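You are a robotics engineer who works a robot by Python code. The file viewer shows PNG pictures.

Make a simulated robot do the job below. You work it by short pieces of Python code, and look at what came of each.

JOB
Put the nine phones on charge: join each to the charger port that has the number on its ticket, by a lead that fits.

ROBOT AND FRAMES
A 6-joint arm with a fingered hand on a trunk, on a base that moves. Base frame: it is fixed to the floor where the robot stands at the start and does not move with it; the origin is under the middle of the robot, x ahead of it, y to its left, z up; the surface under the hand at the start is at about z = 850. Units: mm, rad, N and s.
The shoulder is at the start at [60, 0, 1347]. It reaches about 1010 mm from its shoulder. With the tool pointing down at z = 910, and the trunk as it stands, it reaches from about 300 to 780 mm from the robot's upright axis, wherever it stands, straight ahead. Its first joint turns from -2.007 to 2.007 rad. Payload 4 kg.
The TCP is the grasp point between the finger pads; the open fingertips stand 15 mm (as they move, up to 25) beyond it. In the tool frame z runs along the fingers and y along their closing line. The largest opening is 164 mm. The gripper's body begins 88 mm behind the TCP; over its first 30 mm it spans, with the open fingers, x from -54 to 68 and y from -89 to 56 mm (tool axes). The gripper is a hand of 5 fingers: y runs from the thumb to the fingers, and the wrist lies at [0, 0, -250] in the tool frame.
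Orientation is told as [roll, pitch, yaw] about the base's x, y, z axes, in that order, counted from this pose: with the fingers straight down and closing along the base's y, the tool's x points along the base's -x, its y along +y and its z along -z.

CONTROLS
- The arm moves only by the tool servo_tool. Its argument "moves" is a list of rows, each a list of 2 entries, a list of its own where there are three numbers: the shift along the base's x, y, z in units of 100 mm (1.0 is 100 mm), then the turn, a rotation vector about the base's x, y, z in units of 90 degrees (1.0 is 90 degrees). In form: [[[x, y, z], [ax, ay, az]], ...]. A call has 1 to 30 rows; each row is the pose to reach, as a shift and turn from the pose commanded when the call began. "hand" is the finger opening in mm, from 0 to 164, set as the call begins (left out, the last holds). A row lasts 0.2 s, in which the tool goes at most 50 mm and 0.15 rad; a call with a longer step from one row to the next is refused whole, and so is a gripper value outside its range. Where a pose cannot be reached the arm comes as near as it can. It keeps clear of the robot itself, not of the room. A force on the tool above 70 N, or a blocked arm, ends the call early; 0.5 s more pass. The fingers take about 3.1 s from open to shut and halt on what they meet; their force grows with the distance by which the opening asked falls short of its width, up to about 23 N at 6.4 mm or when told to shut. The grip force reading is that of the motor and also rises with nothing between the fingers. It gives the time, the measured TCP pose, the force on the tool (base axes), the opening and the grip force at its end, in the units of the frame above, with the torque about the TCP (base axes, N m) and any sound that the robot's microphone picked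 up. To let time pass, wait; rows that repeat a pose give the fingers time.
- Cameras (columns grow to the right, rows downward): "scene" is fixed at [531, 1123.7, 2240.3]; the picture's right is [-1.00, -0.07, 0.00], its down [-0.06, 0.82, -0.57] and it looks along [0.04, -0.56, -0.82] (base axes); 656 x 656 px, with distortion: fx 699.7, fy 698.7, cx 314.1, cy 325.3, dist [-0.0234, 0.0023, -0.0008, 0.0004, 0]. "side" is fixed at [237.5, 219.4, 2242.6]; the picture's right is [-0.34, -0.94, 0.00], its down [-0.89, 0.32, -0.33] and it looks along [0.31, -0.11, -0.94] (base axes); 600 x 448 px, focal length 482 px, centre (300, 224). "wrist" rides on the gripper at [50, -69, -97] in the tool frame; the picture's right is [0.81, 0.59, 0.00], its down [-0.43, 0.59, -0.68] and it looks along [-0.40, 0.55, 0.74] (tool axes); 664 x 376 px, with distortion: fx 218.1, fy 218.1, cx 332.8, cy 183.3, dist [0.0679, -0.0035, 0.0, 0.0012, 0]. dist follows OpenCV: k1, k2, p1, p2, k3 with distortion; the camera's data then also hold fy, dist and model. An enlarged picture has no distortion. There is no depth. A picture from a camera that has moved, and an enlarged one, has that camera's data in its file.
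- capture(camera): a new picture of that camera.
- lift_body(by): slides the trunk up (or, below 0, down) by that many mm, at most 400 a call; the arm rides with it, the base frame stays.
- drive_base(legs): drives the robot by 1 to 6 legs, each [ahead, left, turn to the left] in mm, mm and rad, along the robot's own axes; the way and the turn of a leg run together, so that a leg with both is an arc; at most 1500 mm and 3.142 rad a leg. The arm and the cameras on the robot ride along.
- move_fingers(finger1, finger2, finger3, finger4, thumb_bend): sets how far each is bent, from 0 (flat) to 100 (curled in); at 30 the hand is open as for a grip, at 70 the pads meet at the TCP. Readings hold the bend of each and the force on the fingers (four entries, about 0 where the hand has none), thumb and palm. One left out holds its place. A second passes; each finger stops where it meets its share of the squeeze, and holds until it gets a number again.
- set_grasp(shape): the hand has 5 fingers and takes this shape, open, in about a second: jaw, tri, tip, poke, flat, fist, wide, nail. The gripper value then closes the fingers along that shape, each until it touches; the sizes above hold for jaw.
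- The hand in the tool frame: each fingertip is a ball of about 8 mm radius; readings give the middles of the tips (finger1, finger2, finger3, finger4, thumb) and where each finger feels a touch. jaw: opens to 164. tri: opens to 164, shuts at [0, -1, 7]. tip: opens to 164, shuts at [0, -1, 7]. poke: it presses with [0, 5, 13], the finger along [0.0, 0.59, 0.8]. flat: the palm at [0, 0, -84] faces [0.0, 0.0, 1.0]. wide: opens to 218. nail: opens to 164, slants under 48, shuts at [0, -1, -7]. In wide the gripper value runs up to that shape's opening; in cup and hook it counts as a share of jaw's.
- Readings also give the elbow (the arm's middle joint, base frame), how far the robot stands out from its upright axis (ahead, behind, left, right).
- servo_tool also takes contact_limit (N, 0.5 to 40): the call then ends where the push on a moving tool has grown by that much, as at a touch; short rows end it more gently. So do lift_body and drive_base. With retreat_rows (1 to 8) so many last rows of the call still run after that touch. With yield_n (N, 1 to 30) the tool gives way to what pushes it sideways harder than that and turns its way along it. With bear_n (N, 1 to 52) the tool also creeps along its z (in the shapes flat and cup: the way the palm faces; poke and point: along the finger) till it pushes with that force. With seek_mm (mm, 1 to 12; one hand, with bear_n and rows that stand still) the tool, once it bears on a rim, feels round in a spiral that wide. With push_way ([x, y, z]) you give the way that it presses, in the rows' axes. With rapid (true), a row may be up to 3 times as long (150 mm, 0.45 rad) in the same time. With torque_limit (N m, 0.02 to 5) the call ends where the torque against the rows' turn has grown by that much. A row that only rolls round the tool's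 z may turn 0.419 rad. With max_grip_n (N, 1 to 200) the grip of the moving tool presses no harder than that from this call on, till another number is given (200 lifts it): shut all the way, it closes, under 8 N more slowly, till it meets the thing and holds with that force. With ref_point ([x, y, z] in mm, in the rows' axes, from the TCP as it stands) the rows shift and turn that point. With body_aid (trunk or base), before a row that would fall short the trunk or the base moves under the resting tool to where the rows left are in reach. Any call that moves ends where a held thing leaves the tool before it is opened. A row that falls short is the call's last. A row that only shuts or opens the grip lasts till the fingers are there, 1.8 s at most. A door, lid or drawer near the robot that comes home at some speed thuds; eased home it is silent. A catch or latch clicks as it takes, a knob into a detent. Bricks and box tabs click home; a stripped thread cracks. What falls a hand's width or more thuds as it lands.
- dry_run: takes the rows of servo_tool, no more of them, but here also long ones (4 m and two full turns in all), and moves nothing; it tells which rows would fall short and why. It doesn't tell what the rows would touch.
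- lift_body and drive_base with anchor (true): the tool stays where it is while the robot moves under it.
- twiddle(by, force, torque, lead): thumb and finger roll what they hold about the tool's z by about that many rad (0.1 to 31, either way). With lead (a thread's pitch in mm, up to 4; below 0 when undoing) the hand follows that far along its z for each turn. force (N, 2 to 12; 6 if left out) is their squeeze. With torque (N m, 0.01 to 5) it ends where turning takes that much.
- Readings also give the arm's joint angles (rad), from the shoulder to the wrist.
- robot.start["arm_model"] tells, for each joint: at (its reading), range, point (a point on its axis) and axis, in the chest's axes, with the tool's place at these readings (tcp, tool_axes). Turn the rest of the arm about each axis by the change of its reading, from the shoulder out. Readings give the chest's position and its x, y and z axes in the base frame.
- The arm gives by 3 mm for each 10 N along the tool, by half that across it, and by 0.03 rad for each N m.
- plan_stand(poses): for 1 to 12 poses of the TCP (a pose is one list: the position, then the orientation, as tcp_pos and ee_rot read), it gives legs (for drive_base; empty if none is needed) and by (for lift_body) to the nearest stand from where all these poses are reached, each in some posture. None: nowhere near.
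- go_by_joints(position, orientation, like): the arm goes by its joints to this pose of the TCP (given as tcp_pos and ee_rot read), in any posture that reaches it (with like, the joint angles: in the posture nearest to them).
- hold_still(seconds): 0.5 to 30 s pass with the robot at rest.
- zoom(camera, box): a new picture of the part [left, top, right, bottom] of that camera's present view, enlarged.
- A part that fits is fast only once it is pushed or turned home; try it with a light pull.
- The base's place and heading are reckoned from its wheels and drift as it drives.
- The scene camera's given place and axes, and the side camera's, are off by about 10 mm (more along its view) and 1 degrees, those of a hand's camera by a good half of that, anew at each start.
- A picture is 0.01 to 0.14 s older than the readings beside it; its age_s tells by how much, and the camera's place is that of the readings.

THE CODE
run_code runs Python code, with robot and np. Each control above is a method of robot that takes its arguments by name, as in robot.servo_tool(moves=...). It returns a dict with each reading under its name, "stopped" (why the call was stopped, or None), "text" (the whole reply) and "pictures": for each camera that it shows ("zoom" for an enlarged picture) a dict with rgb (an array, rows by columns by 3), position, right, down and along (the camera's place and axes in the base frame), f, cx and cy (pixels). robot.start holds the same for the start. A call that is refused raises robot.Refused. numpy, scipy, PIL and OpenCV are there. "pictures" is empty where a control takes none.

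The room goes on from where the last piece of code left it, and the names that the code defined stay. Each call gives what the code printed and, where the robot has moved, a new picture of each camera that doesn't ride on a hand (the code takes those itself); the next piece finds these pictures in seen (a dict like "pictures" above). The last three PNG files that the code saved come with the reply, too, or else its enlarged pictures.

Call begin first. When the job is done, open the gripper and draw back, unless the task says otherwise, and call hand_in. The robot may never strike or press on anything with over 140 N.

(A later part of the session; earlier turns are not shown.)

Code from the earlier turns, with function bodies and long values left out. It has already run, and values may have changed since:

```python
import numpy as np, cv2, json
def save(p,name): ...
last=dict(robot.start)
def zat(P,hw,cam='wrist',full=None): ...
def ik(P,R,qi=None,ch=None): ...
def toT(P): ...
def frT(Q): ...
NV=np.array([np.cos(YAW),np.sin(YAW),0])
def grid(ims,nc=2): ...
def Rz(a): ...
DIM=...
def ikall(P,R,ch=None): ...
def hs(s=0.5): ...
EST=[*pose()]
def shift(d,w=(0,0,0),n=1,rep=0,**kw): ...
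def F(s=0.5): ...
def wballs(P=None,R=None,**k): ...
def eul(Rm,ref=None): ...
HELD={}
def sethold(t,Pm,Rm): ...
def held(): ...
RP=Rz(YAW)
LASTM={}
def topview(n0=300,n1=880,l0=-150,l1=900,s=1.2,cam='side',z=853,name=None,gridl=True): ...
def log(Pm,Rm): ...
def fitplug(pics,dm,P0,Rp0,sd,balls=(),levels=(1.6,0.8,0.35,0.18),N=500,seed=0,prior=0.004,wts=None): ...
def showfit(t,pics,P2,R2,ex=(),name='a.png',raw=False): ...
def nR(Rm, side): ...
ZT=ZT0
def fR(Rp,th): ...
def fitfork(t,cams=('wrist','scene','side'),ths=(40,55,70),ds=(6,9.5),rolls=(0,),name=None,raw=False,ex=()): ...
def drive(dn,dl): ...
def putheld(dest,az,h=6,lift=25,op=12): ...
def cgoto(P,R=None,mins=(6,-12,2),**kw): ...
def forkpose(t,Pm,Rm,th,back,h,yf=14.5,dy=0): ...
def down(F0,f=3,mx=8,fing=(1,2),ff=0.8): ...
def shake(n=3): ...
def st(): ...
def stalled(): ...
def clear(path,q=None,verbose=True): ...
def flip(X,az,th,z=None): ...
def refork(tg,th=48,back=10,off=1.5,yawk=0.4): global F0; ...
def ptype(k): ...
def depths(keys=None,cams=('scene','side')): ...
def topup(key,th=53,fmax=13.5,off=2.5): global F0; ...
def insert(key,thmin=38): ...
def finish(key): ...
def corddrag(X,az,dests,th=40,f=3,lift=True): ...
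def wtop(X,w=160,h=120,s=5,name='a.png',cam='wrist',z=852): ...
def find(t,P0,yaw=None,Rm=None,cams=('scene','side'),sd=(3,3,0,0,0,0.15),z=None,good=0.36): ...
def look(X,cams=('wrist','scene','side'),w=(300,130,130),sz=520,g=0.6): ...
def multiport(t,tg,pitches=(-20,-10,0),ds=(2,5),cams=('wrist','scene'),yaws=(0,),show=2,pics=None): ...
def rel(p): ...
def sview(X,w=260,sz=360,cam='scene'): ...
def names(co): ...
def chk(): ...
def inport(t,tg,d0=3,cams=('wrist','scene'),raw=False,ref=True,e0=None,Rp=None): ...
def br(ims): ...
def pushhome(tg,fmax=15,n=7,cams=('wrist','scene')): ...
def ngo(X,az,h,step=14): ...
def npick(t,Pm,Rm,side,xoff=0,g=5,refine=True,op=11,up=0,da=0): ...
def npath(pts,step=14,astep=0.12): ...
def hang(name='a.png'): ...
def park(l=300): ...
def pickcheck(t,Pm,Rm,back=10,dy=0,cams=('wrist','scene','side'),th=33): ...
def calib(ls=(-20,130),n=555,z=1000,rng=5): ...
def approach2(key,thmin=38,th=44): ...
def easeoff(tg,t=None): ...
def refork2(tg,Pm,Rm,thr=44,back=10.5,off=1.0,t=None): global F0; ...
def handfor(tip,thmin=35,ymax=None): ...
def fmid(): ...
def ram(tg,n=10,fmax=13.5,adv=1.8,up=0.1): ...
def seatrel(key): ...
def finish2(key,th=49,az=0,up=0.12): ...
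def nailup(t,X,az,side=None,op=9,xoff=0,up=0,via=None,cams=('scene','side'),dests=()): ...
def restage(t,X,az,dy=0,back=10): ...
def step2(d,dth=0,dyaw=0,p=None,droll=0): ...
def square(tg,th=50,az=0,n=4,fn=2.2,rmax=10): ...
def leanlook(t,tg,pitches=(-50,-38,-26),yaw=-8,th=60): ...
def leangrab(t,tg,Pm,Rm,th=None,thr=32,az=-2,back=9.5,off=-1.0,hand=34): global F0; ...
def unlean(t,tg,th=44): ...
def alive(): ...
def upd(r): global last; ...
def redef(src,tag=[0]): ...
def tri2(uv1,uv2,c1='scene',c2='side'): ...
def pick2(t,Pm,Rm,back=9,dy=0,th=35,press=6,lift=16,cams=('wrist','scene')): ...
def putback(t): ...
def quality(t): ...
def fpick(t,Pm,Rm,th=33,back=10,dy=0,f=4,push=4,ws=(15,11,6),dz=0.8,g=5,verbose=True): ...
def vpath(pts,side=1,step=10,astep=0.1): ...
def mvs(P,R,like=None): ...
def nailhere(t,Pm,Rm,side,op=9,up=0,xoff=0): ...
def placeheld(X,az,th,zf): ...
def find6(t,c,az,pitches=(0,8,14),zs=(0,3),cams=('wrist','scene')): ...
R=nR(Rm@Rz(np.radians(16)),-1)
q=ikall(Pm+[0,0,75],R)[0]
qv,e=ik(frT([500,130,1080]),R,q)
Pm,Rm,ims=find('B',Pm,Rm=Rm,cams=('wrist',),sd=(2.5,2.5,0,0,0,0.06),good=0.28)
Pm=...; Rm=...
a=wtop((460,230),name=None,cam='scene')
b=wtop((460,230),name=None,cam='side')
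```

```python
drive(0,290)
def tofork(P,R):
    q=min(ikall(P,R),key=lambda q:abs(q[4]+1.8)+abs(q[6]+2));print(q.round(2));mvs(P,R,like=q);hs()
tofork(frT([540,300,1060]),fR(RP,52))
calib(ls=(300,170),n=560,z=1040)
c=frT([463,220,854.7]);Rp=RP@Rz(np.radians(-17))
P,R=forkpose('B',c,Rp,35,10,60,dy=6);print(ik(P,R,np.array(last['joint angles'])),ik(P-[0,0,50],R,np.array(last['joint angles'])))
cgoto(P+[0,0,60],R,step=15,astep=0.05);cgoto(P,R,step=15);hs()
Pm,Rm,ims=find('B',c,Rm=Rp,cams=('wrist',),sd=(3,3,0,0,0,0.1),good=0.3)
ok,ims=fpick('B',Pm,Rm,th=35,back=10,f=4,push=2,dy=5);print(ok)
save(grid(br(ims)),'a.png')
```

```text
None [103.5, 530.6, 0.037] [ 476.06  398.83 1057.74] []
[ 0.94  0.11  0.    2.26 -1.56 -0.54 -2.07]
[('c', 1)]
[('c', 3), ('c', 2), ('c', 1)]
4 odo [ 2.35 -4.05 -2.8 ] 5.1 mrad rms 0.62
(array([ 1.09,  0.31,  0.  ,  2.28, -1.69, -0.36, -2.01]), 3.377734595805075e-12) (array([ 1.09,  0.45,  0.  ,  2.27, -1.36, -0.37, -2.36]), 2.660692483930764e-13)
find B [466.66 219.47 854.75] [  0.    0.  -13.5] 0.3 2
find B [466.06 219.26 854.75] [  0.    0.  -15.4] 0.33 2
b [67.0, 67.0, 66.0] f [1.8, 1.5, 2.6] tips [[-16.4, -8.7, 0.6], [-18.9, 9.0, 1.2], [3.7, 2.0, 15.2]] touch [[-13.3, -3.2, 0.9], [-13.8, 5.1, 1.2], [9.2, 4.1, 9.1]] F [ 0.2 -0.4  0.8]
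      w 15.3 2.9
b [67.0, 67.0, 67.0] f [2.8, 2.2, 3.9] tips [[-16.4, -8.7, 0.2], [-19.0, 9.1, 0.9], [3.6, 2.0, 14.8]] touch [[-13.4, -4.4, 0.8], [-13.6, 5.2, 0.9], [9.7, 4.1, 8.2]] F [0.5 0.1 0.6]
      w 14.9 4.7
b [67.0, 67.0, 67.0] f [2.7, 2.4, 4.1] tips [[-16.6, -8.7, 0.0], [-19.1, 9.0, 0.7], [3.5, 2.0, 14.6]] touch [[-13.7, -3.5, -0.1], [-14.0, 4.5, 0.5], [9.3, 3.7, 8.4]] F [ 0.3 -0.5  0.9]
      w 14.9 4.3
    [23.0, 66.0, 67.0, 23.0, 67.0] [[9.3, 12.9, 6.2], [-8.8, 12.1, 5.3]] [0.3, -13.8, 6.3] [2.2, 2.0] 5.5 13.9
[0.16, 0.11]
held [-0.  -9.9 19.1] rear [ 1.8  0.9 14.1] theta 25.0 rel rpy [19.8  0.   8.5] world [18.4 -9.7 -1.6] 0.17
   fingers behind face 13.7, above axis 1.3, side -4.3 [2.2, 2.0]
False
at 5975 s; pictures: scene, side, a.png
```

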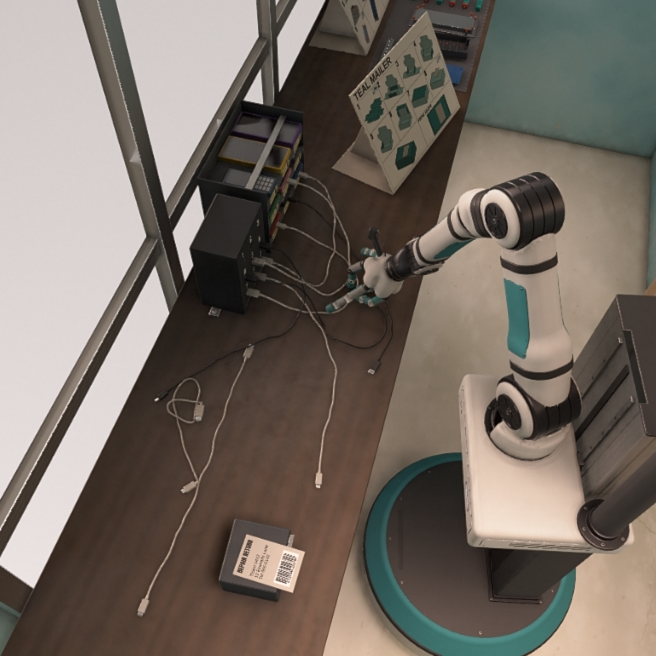

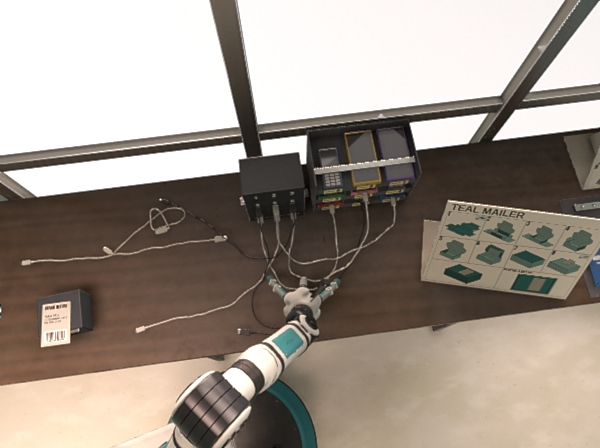

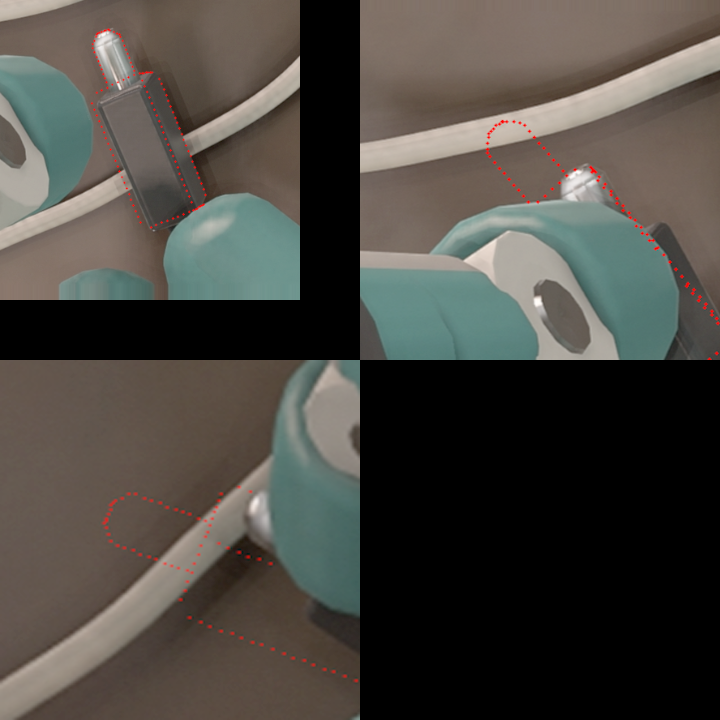

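```python
shift([0,0,-13.5],n=3,rep=1);shift([0,0,0],rep=2,hand=21);shift([0,0,16],n=2,rep=1);hs();HELD.clear()
Pm,Rm,ims=find('B',Pm,Rm=Rm,cams=('wrist',),sd=(3,3,0,0,0,0.1),good=0.3)
def ppick(t,Pm,Rm,th=42,back=10,dy=0,rise=2.0,push=1.5,g=5):
    shift([0,0,0],rep=0,hand=20,max_grip_n=5)
    P,R=forkpose(t,Pm,Rm,th,back,26,dy=dy);cgoto(P,R,step=12,astep=0.06);hs()
    Pm,Rm,ims=find(t,Pm,Rm=Rm,cams=('wrist',),sd=(2.5,2,0,0,0,0.08),good=0.3)
    P,R=forkpose(t,Pm,Rm,th,back+1,11,dy=dy);cgoto(P,R,step=8,g=0.2);F0=F()
    down(F0,f=1.5,mx=10,ff=0.5);log(Pm,Rm)
    shift(Rm[:,0]*(push+1)+[0,0,rise],n=2,rep=1,g=0.1);hs()
    for w in (15,11,6):
        shift([0,0,0],rep=1,hand=w,g=0.1,max_grip_n=g);hs();log(Pm,Rm);print('      w',last['grip_width'],last['finger_force'])
    sethold(t,Pm+Rm[:,0]*3,Rm)
    shift([0,0,14],n=3,rep=1);hs();st()
    if max(last['finger forces'][1:3])<0.25: return False,ims,Pm,Rm
    ims+=fitfork(t,cams=('wrist','scene'),ths=(34,44,54),ds=(9.5,));return quality(t),ims,Pm,Rm
a=wtop(toT(Pm)[:2]-[5,0],w=100,h=80,s=6,name='b.png',cam='scene')
ok,ims,Pm,Rm=ppick('B',Pm,Rm,th=42,dy=4);print(ok)
save(grid(br(ims)),'a.png')
```

```text
find B [468.38 221.67 854.75] [  0.    0.  -11.6] 0.32 2
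find B [468.28 221.03 854.75] [  0.    0.  -11.8] 0.31 2
b [65.0, 65.0, 65.0] f [0.7, 1.3, 0.0] tips [[-23.7, -9.0, 0.8], [-23.5, 11.2, 1.2], [1.3, 1.7, 21.8]] touch [[-25.4, -9.4, -8.6], [-25.4, 10.9, -8.0], None] F [-0.1  0.1  2.2]
b [68.0, 68.0, 66.0] f [0.1, 0.1, 0.1] tips [[-18.8, -6.9, 5.5], [-18.5, 8.6, 5.9], [-1.9, 1.4, 21.5]] touch [None, None, None] F [ 0.2 -0.6 -0.3]
      w 16.4 0.1
b [67.0, 67.0, 67.0] f [0.1, 0.2, 0.1] tips [[-17.5, -7.0, 4.0], [-18.2, 9.1, 4.4], [-0.6, 2.3, 21.5]] touch [None, None, None] F [-0.1 -0.   0.1]
      w 10.8 0.1
b [68.0, 68.0, 68.0] f [0.4, 0.3, 0.1] tips [[-15.6, -5.6, 5.5], [-16.8, 7.6, 4.7], [-1.9, 2.3, 19.2]] touch [[-12.9, -0.7, 2.3], [-14.9, 1.9, 1.0], None] F [-0.1  0.3 -0.2]
      w 6.6 0.1
    [5.0, 69.0, 68.0, 0.0, 68.0] [[6.9, 9.8, 6.8], [-6.5, 8.9, 7.4]] [-0.2, -11.0, 6.4] [1.0, 0.9] 0.0 6.3
[0.35, 0.25, 0.22]
held [ 2.2 -8.1 19.1] rear [ 1.2  2.8 14.3] theta 23.6 rel rpy [-0.8  0.  -5. ] world [  1.  -18.2 -13.2] 0.35
   fingers behind face 8.9, above axis 4.0, side -0.2 [1.0, 0.9]
False
at 6003 s; pictures: scene, side, b.png, a.png
```

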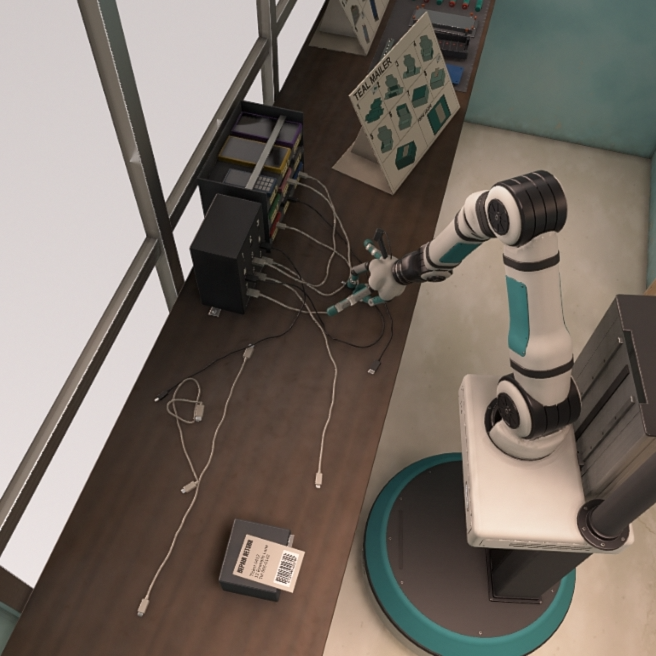

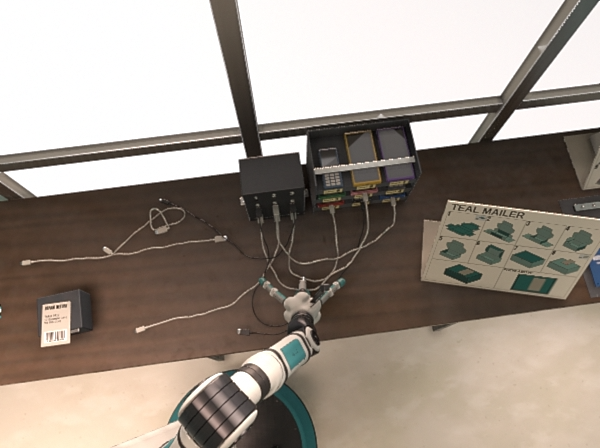

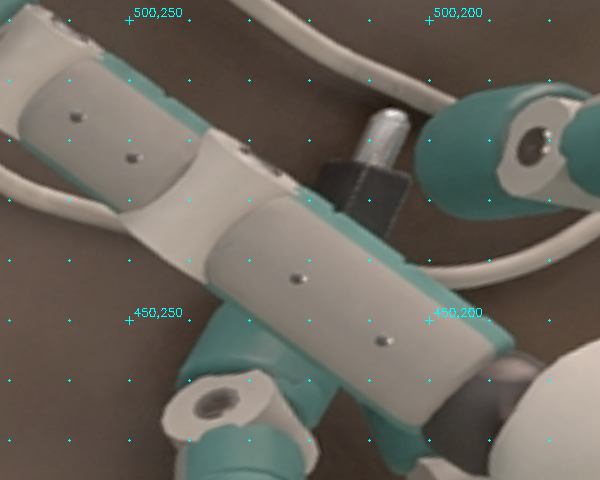

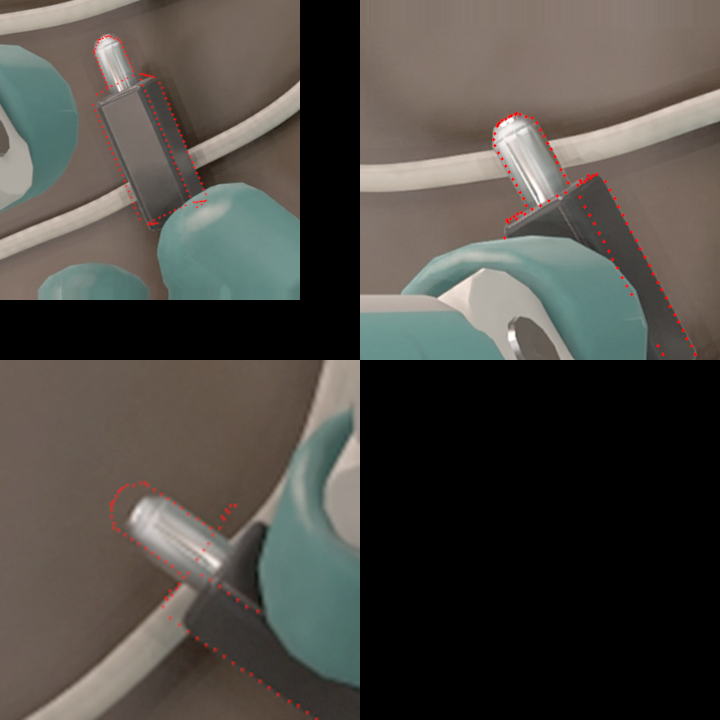

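```python
placeheld((474.5,232),-6,30,13.5)
shift([0,0,0],rep=2,hand=20);shift([0,0,16],n=2,rep=1);hs();HELD.clear()
P,R=forkpose('B',frT([474.5,232,855]),RP@Rz(np.radians(-10)),40,10,28,dy=2);cgoto(P,R,step=8,astep=0.05);hs()
Pm,Rm,ims=find6('B',frT([474.5,232,855]),-10,pitches=(-10,0,10),cams=('wrist','scene','side'));save(grid(br(ims),3),'a.png')
```

```text
find6 [472.2 229.5 859. ] [ 20.7  -2.2 -14.6] 0.28 [0.27, 0.27, 0.24, 0.23, 0.2, 0.18] neck end z 8.2
at 6011 s; pictures: scene, side, a.png
```

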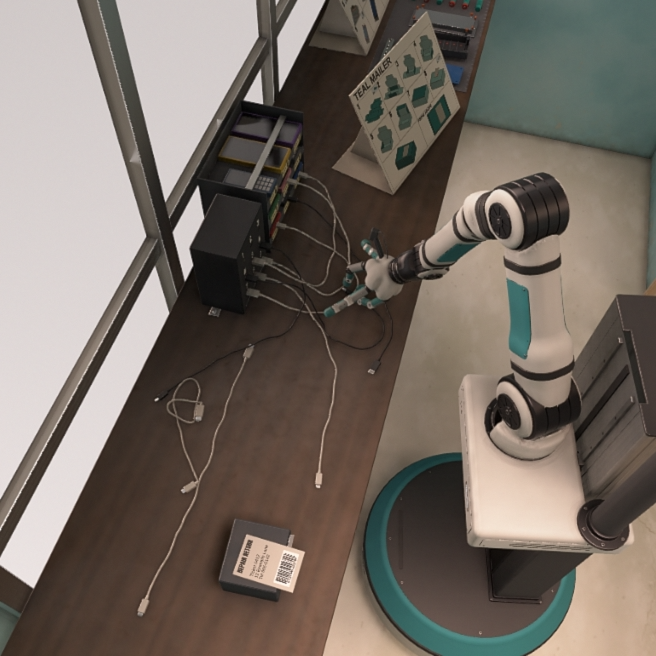

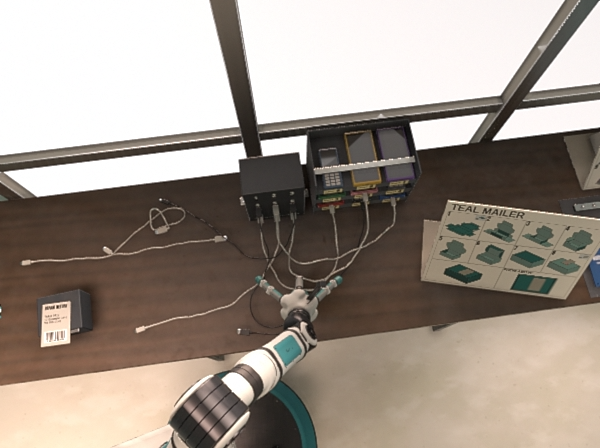

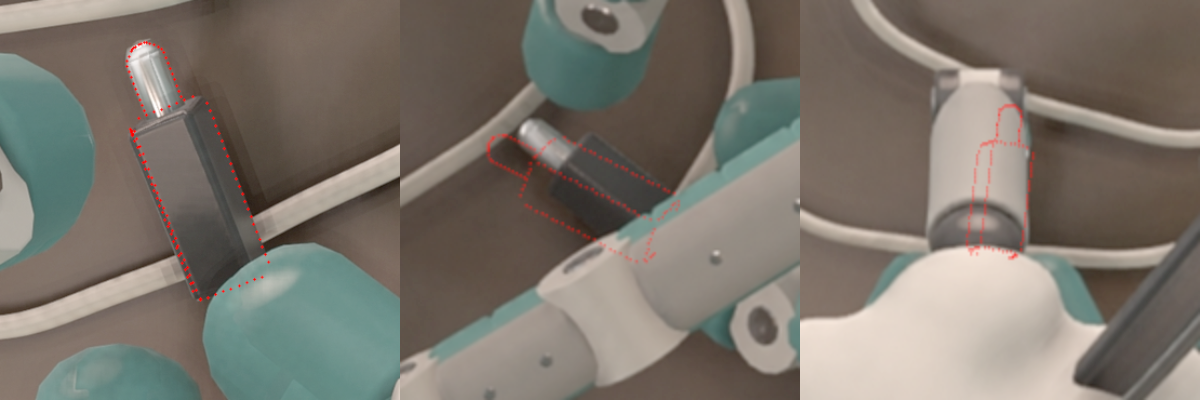

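```python
Pk,Rk=EST[0].copy(),EST[1].copy()
cgoto(EST[0]+[0,0,60],step=15);cgoto(frT([480,40,980]),fR(RP,45),step=20);hs()
P6,R6,ims=find6('B',frT([470,229,857]),-12,pitches=(-16,-6,6),cams=('scene','side'))
ims+=look(frT([465,230,856]),cams=('scene','side'),w=(200,160),sz=400)
save(grid(br(ims),2),'a.png')
```

```text
find6 [468.6 229.6 859.2] [  9.5 -20.1 -16.1] 0.33 [0.33, 0.32, 0.31, 0.31, 0.3, 0.24] neck end z 2.4
at 6015 s; pictures: scene, side, a.png
```

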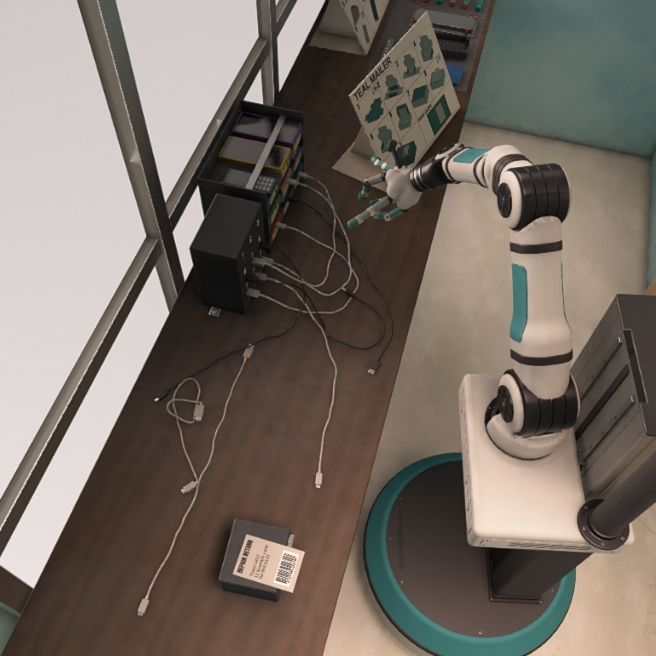

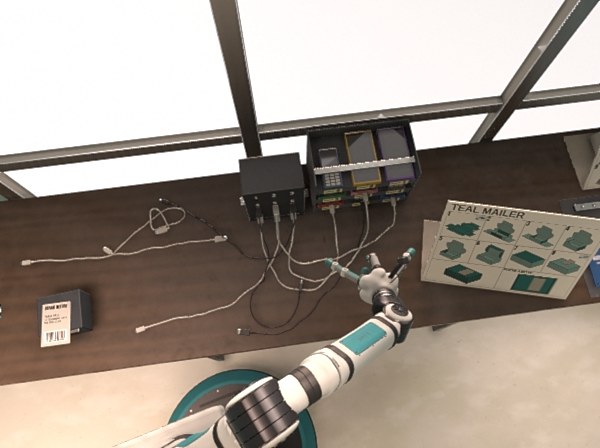

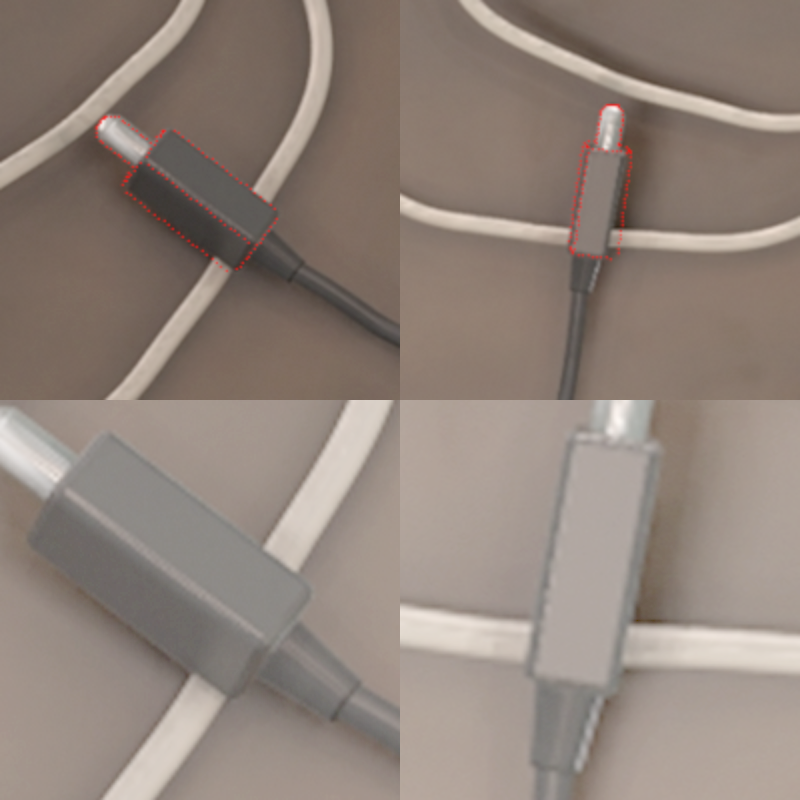

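```python
def nosedown(t,Pm,az,f=1.2):
    Rq=RP@Rz(np.radians(az));R=fR(Rq,42);shift([0,0,0],rep=1,hand=9,max_grip_n=5)
    m=(np.array(last['fingertips'][1])+np.array(last['fingertips'][2]))/2*[0,1,1]
    C=Pm+Rq[:,0]*5;C[2]=ZT+34;cgoto(C+[0,0,25]-R@m,R,step=15,astep=0.06);cgoto(C-R@m,R,step=10);hs();F0=F()
    C[2]=ZT+23;cgoto(C-R@m,R,step=5,g=0.2)
    for k in range(16):
        shift([0,0,-1.0],rep=1,g=0.1);ff=last['finger forces']
        if ff[1]+ff[2]>f: break
    print('pressed at',round((EST[0]+EST[1]@m)[2]-ZT,1),ff);hs(1.0)
    shift([0,0,16],n=3,rep=1);shift([0,0,0],rep=1,hand=20)
cgoto(frT([440,200,960]),step=20)
nosedown('B',Pm,-13)
cgoto(EST[0]+frT([-30,0,40]),step=15);cgoto(frT([480,40,980]),fR(RP,45),step=20);hs()
P6,R6,ims=find6('B',frT([470,229,857]),-12,pitches=(-10,0,10),cams=('scene','side'))
save(grid(br(ims),2),'a.png')
```

```text
pressed at 13.8 [0.0, 2.4, 2.8, 0.0, 0.0, 0.0]
find6 [471.8 229.4 856.4] [  1.   -6.2 -22.1] 0.4 [0.39, 0.38, 0.38, 0.37, 0.37, 0.36] neck end z 4.3
at 6039 s; pictures: scene, side, a.png
```

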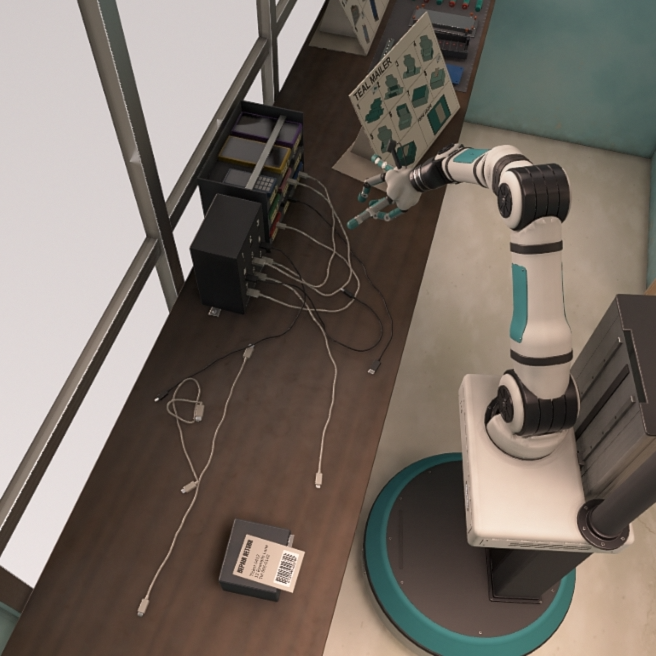

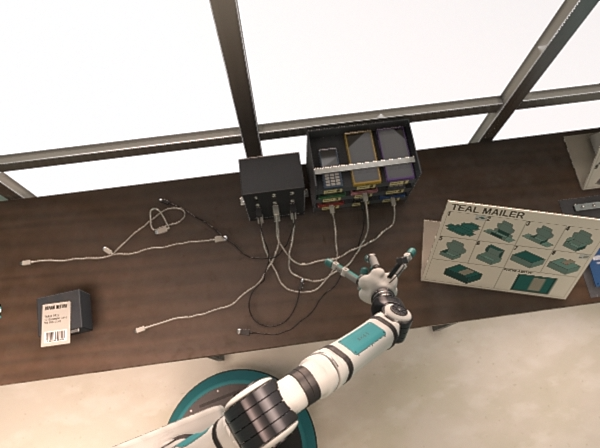

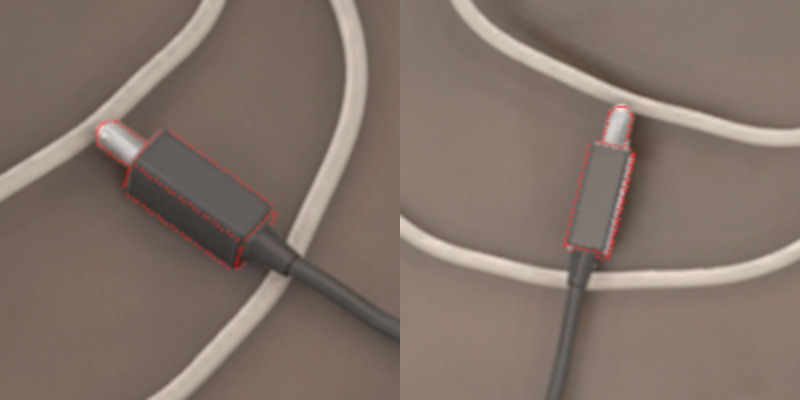

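```python
Pm=P6+frT([3,0,0]);Pm[2]=854.7;Rm=RP@Rz(np.radians(-22))
P,R=forkpose('B',Pm,Rm,38,15,70,dy=7);cgoto(P+[0,0,40],R,step=15,astep=0.05);cgoto(P,R,step=12);hs()
ok,ims=fpick('B',Pm,Rm,th=38,back=15.5,dy=6,f=2.5,push=8,dz=0.5);print(ok)
save(grid(br(ims)),'a.png')
```

```text
find B [475.73 228.68 854.75] [  0.    0.  -21.7] 0.35 2
b [67.0, 67.0, 67.0] f [0.1, 0.0, 0.1] tips [[-20.3, -8.7, 1.0], [-22.7, 8.3, 1.8], [0.6, 2.8, 18.2]] touch [None, None, None] F [ 0.5 -1.   5. ]
      w 13.8 0.1
b [68.0, 68.0, 67.0] f [0.1, 0.0, 0.1] tips [[-20.0, -5.3, 0.9], [-21.7, 8.9, 1.4], [-0.8, 2.7, 15.8]] touch [None, None, None] F [0.9 0.3 3.8]
      w 10.7 0.0
b [70.0, 70.0, 68.0] f [0.1, 0.2, 0.0] tips [[-17.6, -5.5, 4.3], [-19.1, 7.9, 4.0], [-7.8, 2.6, 13.6]] touch [None, None, None] F [-0.2 -0.1 -0.3]
      w 8.4 4.9
    [24.0, 70.0, 70.0, 23.0, 68.0] [[6.6, 6.9, 5.2], [-6.9, 7.1, 5.3]] [-0.4, -7.2, 4.4] [0.2, 0.0] 4.9 8.4
False
at 6068 s; pictures: scene, side, a.png
```

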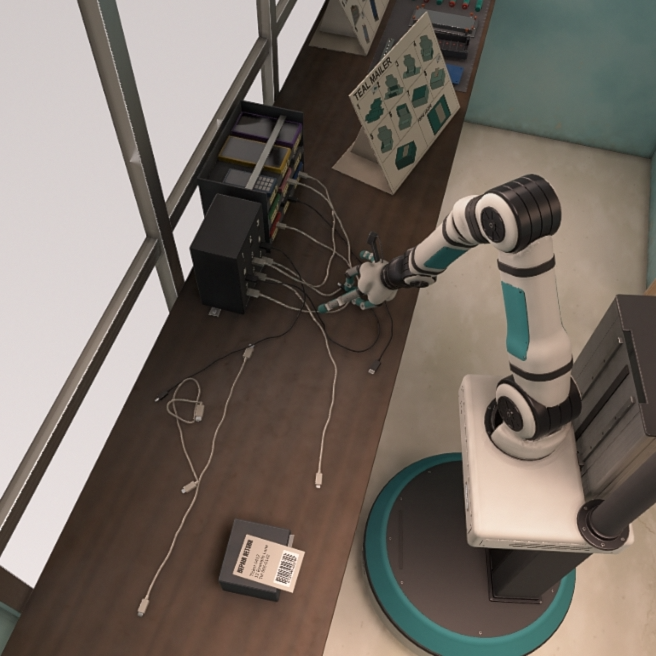

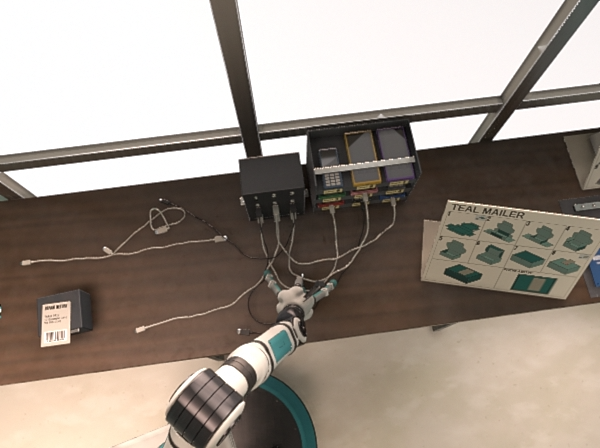

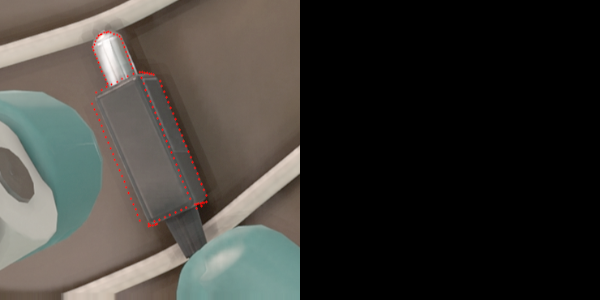

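```python
a=look(frT([470,229,857]),cams=('wrist','scene'),w=(376,300),sz=400)
shift([0,0,0],rep=2,hand=20);HELD.clear();cgoto(EST[0]+frT([-10,0,50]),step=15);cgoto(frT([480,40,980]),fR(RP,45),step=20);hs()
P6,R6,ims=find6('B',frT([476,227,857]),-20,pitches=(-10,0,10),cams=('scene','side'))
save(grid(br(ims)+a,2),'a.png');topview(280,600,50,450,s=2,cam='side',name='b.png')
```

```text
find6 [477.7 228.6 858.1] [ -4.4  -6.8 -18.7] 0.32 [0.32, 0.31, 0.31, 0.31, 0.29, 0.26] neck end z 5.7
at 6073 s; pictures: scene, side, a.png, b.png
```

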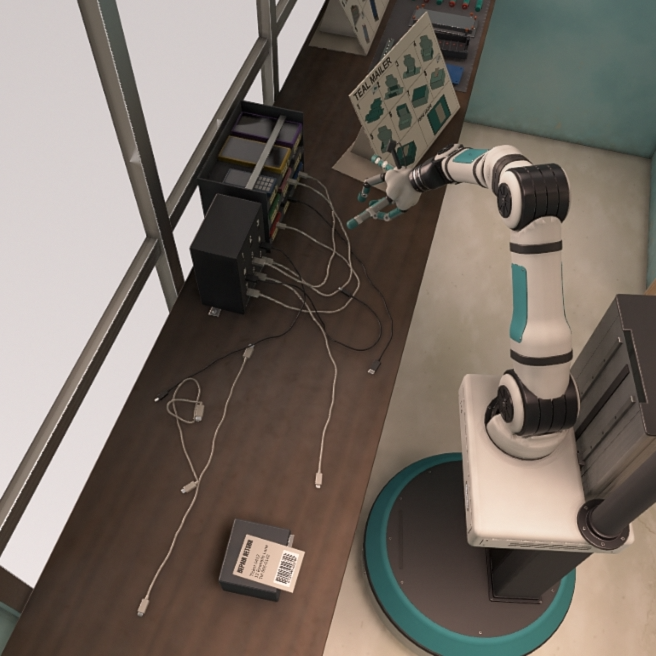

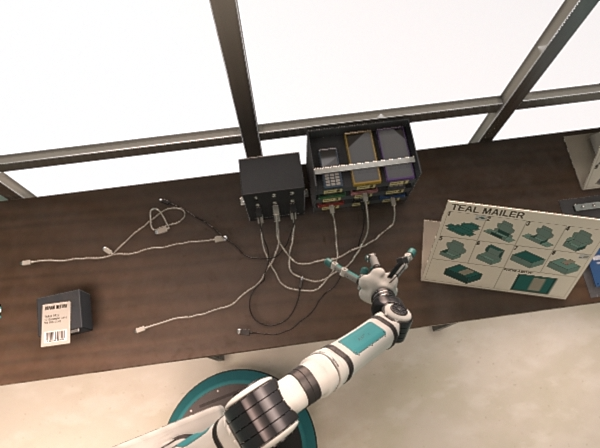

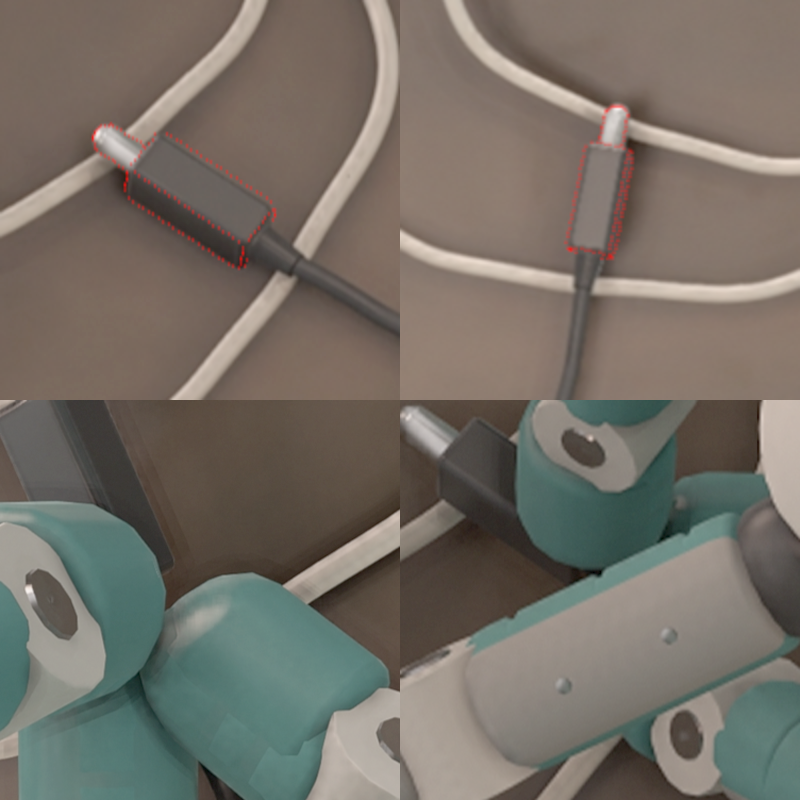

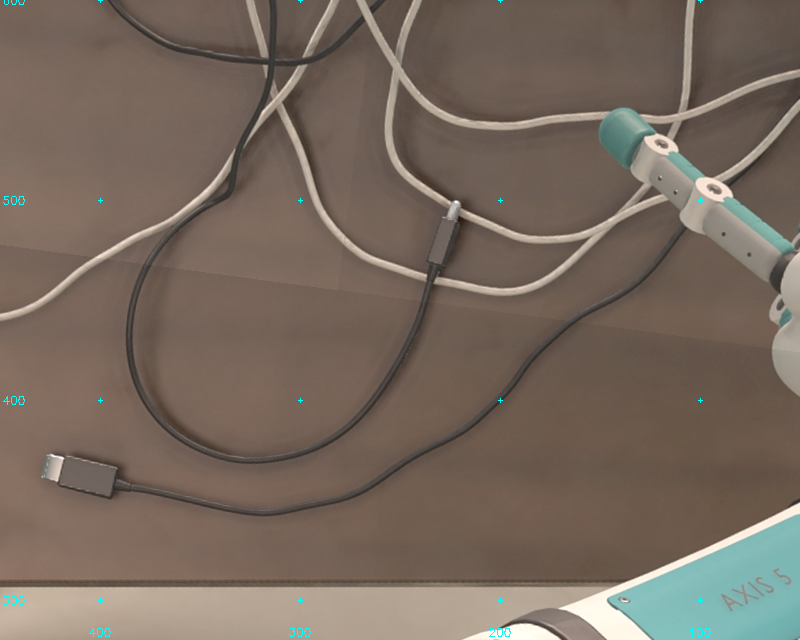

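```python
Pm=P6+frT([3,0,0]);Pm[2]=854.7;Rm=RP@Rz(np.radians(-18))
print([ (s_,[q.round(2) for q in ikall(Pm+[0,0,75],nR(Rm,s_))]) for s_ in (1,-1)])
cgoto(frT([470,200,1020]),step=20)
ok=nailhere('B',Pm,Rm,-1,up=2.5);print(ok)
a=look(EST[0]-[0,0,10],w=(376,400,400),sz=400)
if ok:
    npath([((470,232),-10,70),((468,234),-8,24)],step=8)
    b=wtop((460,230),name=None,cam='wrist',w=100,h=80,s=5);a.append(b)
save(grid(a,4),'a.png')
```

```text
[(1, [array([ 0.87,  0.5 ,  0.  ,  1.79, -0.  ,  0.85,  1.25])]), (-1, [array([ 0.87,  0.5 ,  0.  ,  1.79, -0.  ,  0.85, -1.89])])]
find B [475.83 228.08 854.75] [  0.    0.  -14.8] 0.34 2
down [475.7 229.8 847. ] [0.0, 0.0, 0.0, 0.0, 0.1, 0.1]
held 6.6 [0.0, 3.2, 3.4, 0.1, 4.4, 0.0] None
True
npath [467. 234. 874.] [ 0.89  0.58  0.    1.86 -0.    0.71 -2.07] 6.7 [0.1, 3.9, 0.1, 0.0, 4.6] None
at 6107 s; pictures: scene, side, a.png
```

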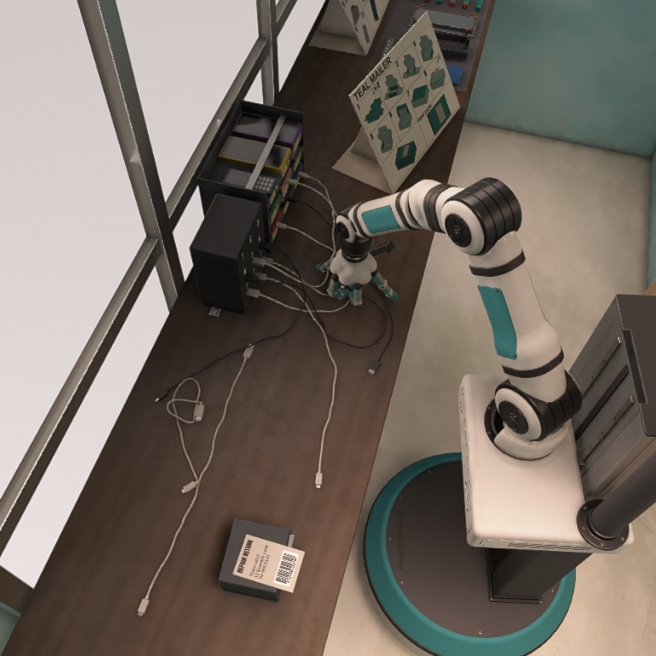

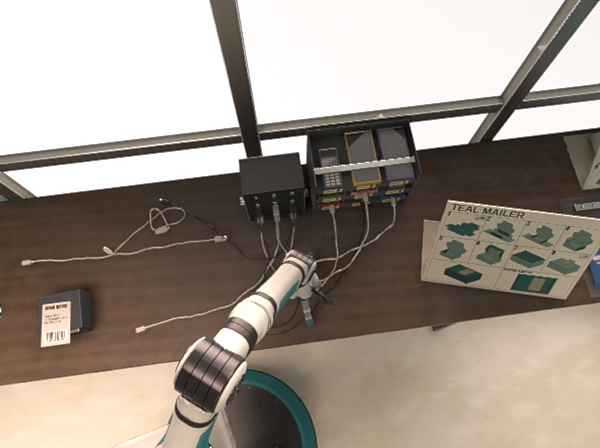

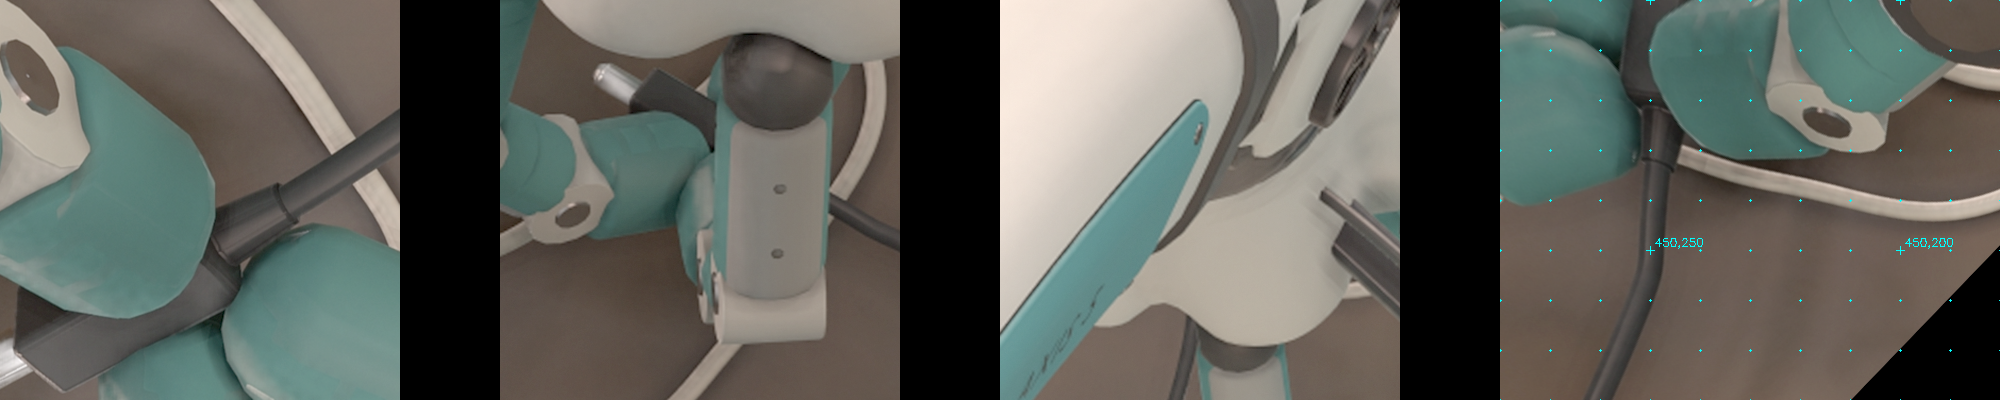

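```python
def fitnail(t,offs=(0,5,-5),cams=('wrist','scene')):
    Pq,Rq=held();pics=[zat(Pq,{'wrist':64,'scene':28,'side':28}[k],k) for k in cams];bl=wballs()[:-2];res=[]
    for o in offs:
        P2,R2,sc,mu=fitplug(pics,DIM[t],Pq+Rq[:,0]*o,Rq,(2,1.2,2,0.12,0.08,0.08),balls=bl,levels=(0.8,0.4,0.22),N=240,prior=0.002);res.append((sc,P2,R2))
    sc,P2,R2=max(res,key=lambda r:r[0]);sethold(t,P2,R2);print('fitnail',toT(P2).round(1),eul(R2).round(1),round(sc,2),'rel',HELD['P'].round(1))
    return showfit(t,pics,P2,R2,[],None,False)
ims=fitnail('B',offs=(3,6,9));save(grid(br(ims)),'b.png')
Pq,Rq=held();D_=frT([471,233,ZT+4.75+5.0])-Pq;print(D_.round(1))
shift([D_[0],D_[1],0],n=3,rep=0);shift([0,0,D_[2]],n=4,rep=1);hs();print(last['finger forces'])
shift([0,0,0],rep=2,hand=20);shift([0,0,60],n=4,rep=1);HELD.clear()
cgoto(frT([480,60,1020]),step=20);upd(robot.set_grasp(shape='tri'));shift([0,0,0],rep=0,hand=20,max_grip_n=5)
P6,R6,ims=find6('B',frT([469,232,858]),-10,pitches=(-10,0,10),cams=('scene','side'))
save(grid(br(ims),2),'a.png')
```

```text
fitnail [473.8 229.9 876.4] [  7.9  -3.4 -10.3] 0.33 rel [-6.9 -3.2 -2.9]
[ -2.2   3.6 -16.7]
[0.0, 3.9, 0.0, 0.1, 4.8, 0.1]
find6 [469.2 232.5 860.4] [  4.1 -18.4 -15.3] 0.37 [0.35, 0.35, 0.33, 0.33, 0.27, 0.26] neck end z 4.1
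at 6119 s; pictures: scene, side, b.png, a.png
```

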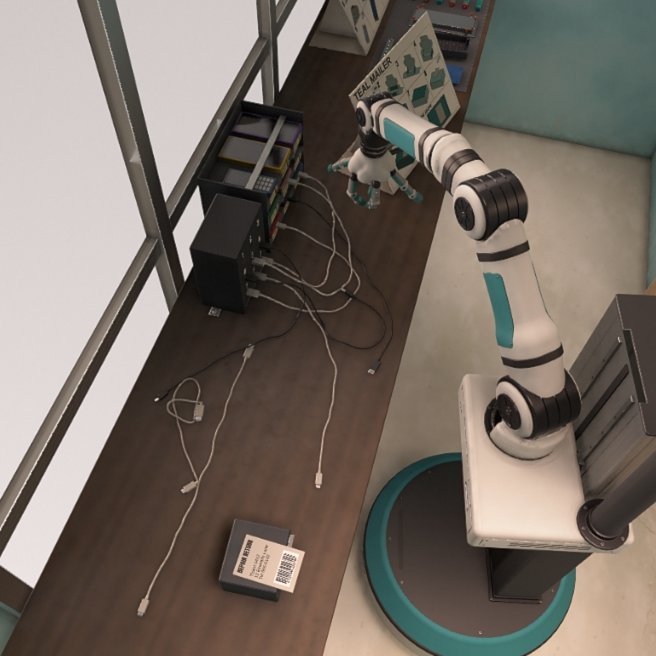

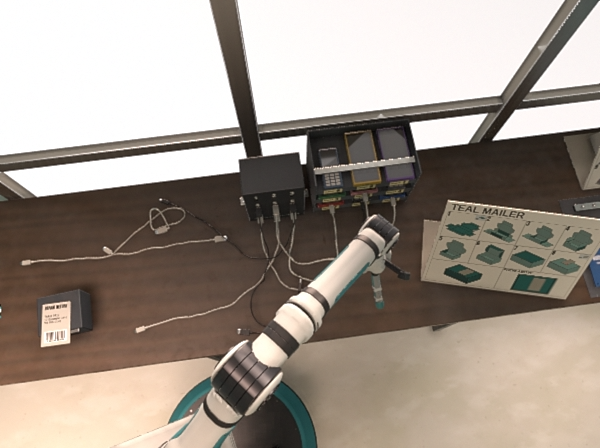

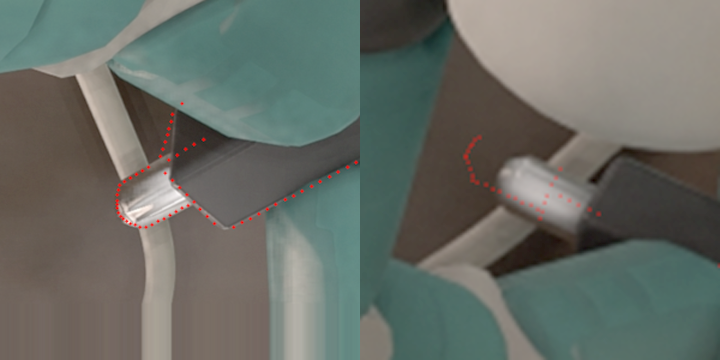

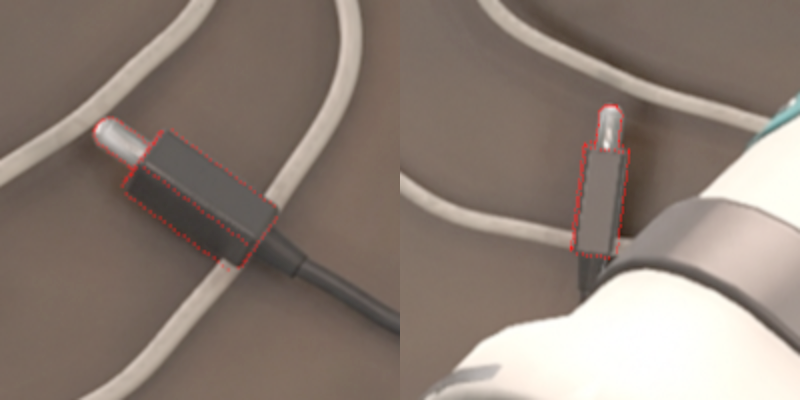

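```python
Pm=P6+frT([2,0,0]);Pm[2]=854.7;Rm=RP@Rz(np.radians(-12))
R=nR(Rm,-1);cgoto(Pm+[0,0,130],R,step=20);cgoto(Pm+[0,0,70],R,step=20);upd(robot.set_grasp(shape='nail'))
Pm,Rm=npick('B',Pm,Rm,-1,op=10,refine=False,up=4,xoff=0);hs();print(last['grip_width'],last['finger forces'])
a=look(EST[0]-[0,0,10],w=(376,400,400),sz=400)
if last['finger forces'][4]>2.5:
    npath([((440,245),-8,80),((385,255),-8,190),((380,255),-8,120),((405,256),-8,60),((432,257),-8,26)],step=8)
    a+=look(EST[0]-[0,0,10]-NV*20,w=(376,600,440),sz=400)
save(grid(a,3),'a.png')
```

```text
down [472.6 235.8 846.6] [0.0, 0.1, 0.0, 0.0, 0.1, 0.0]
held 7.5 [0.0, 3.3, 3.2, 0.1, 4.8, 0.0] None
7.5 [0.0, 3.3, 3.2, 0.0, 4.8, 0.1]
npath [432. 257. 876.] [ 0.89  0.49  0.    2.    0.    0.66 -2.08] 7.2 [0.0, 4.1, 3.3, 0.0, 5.7] None
at 6160 s; pictures: scene, side, a.png
```

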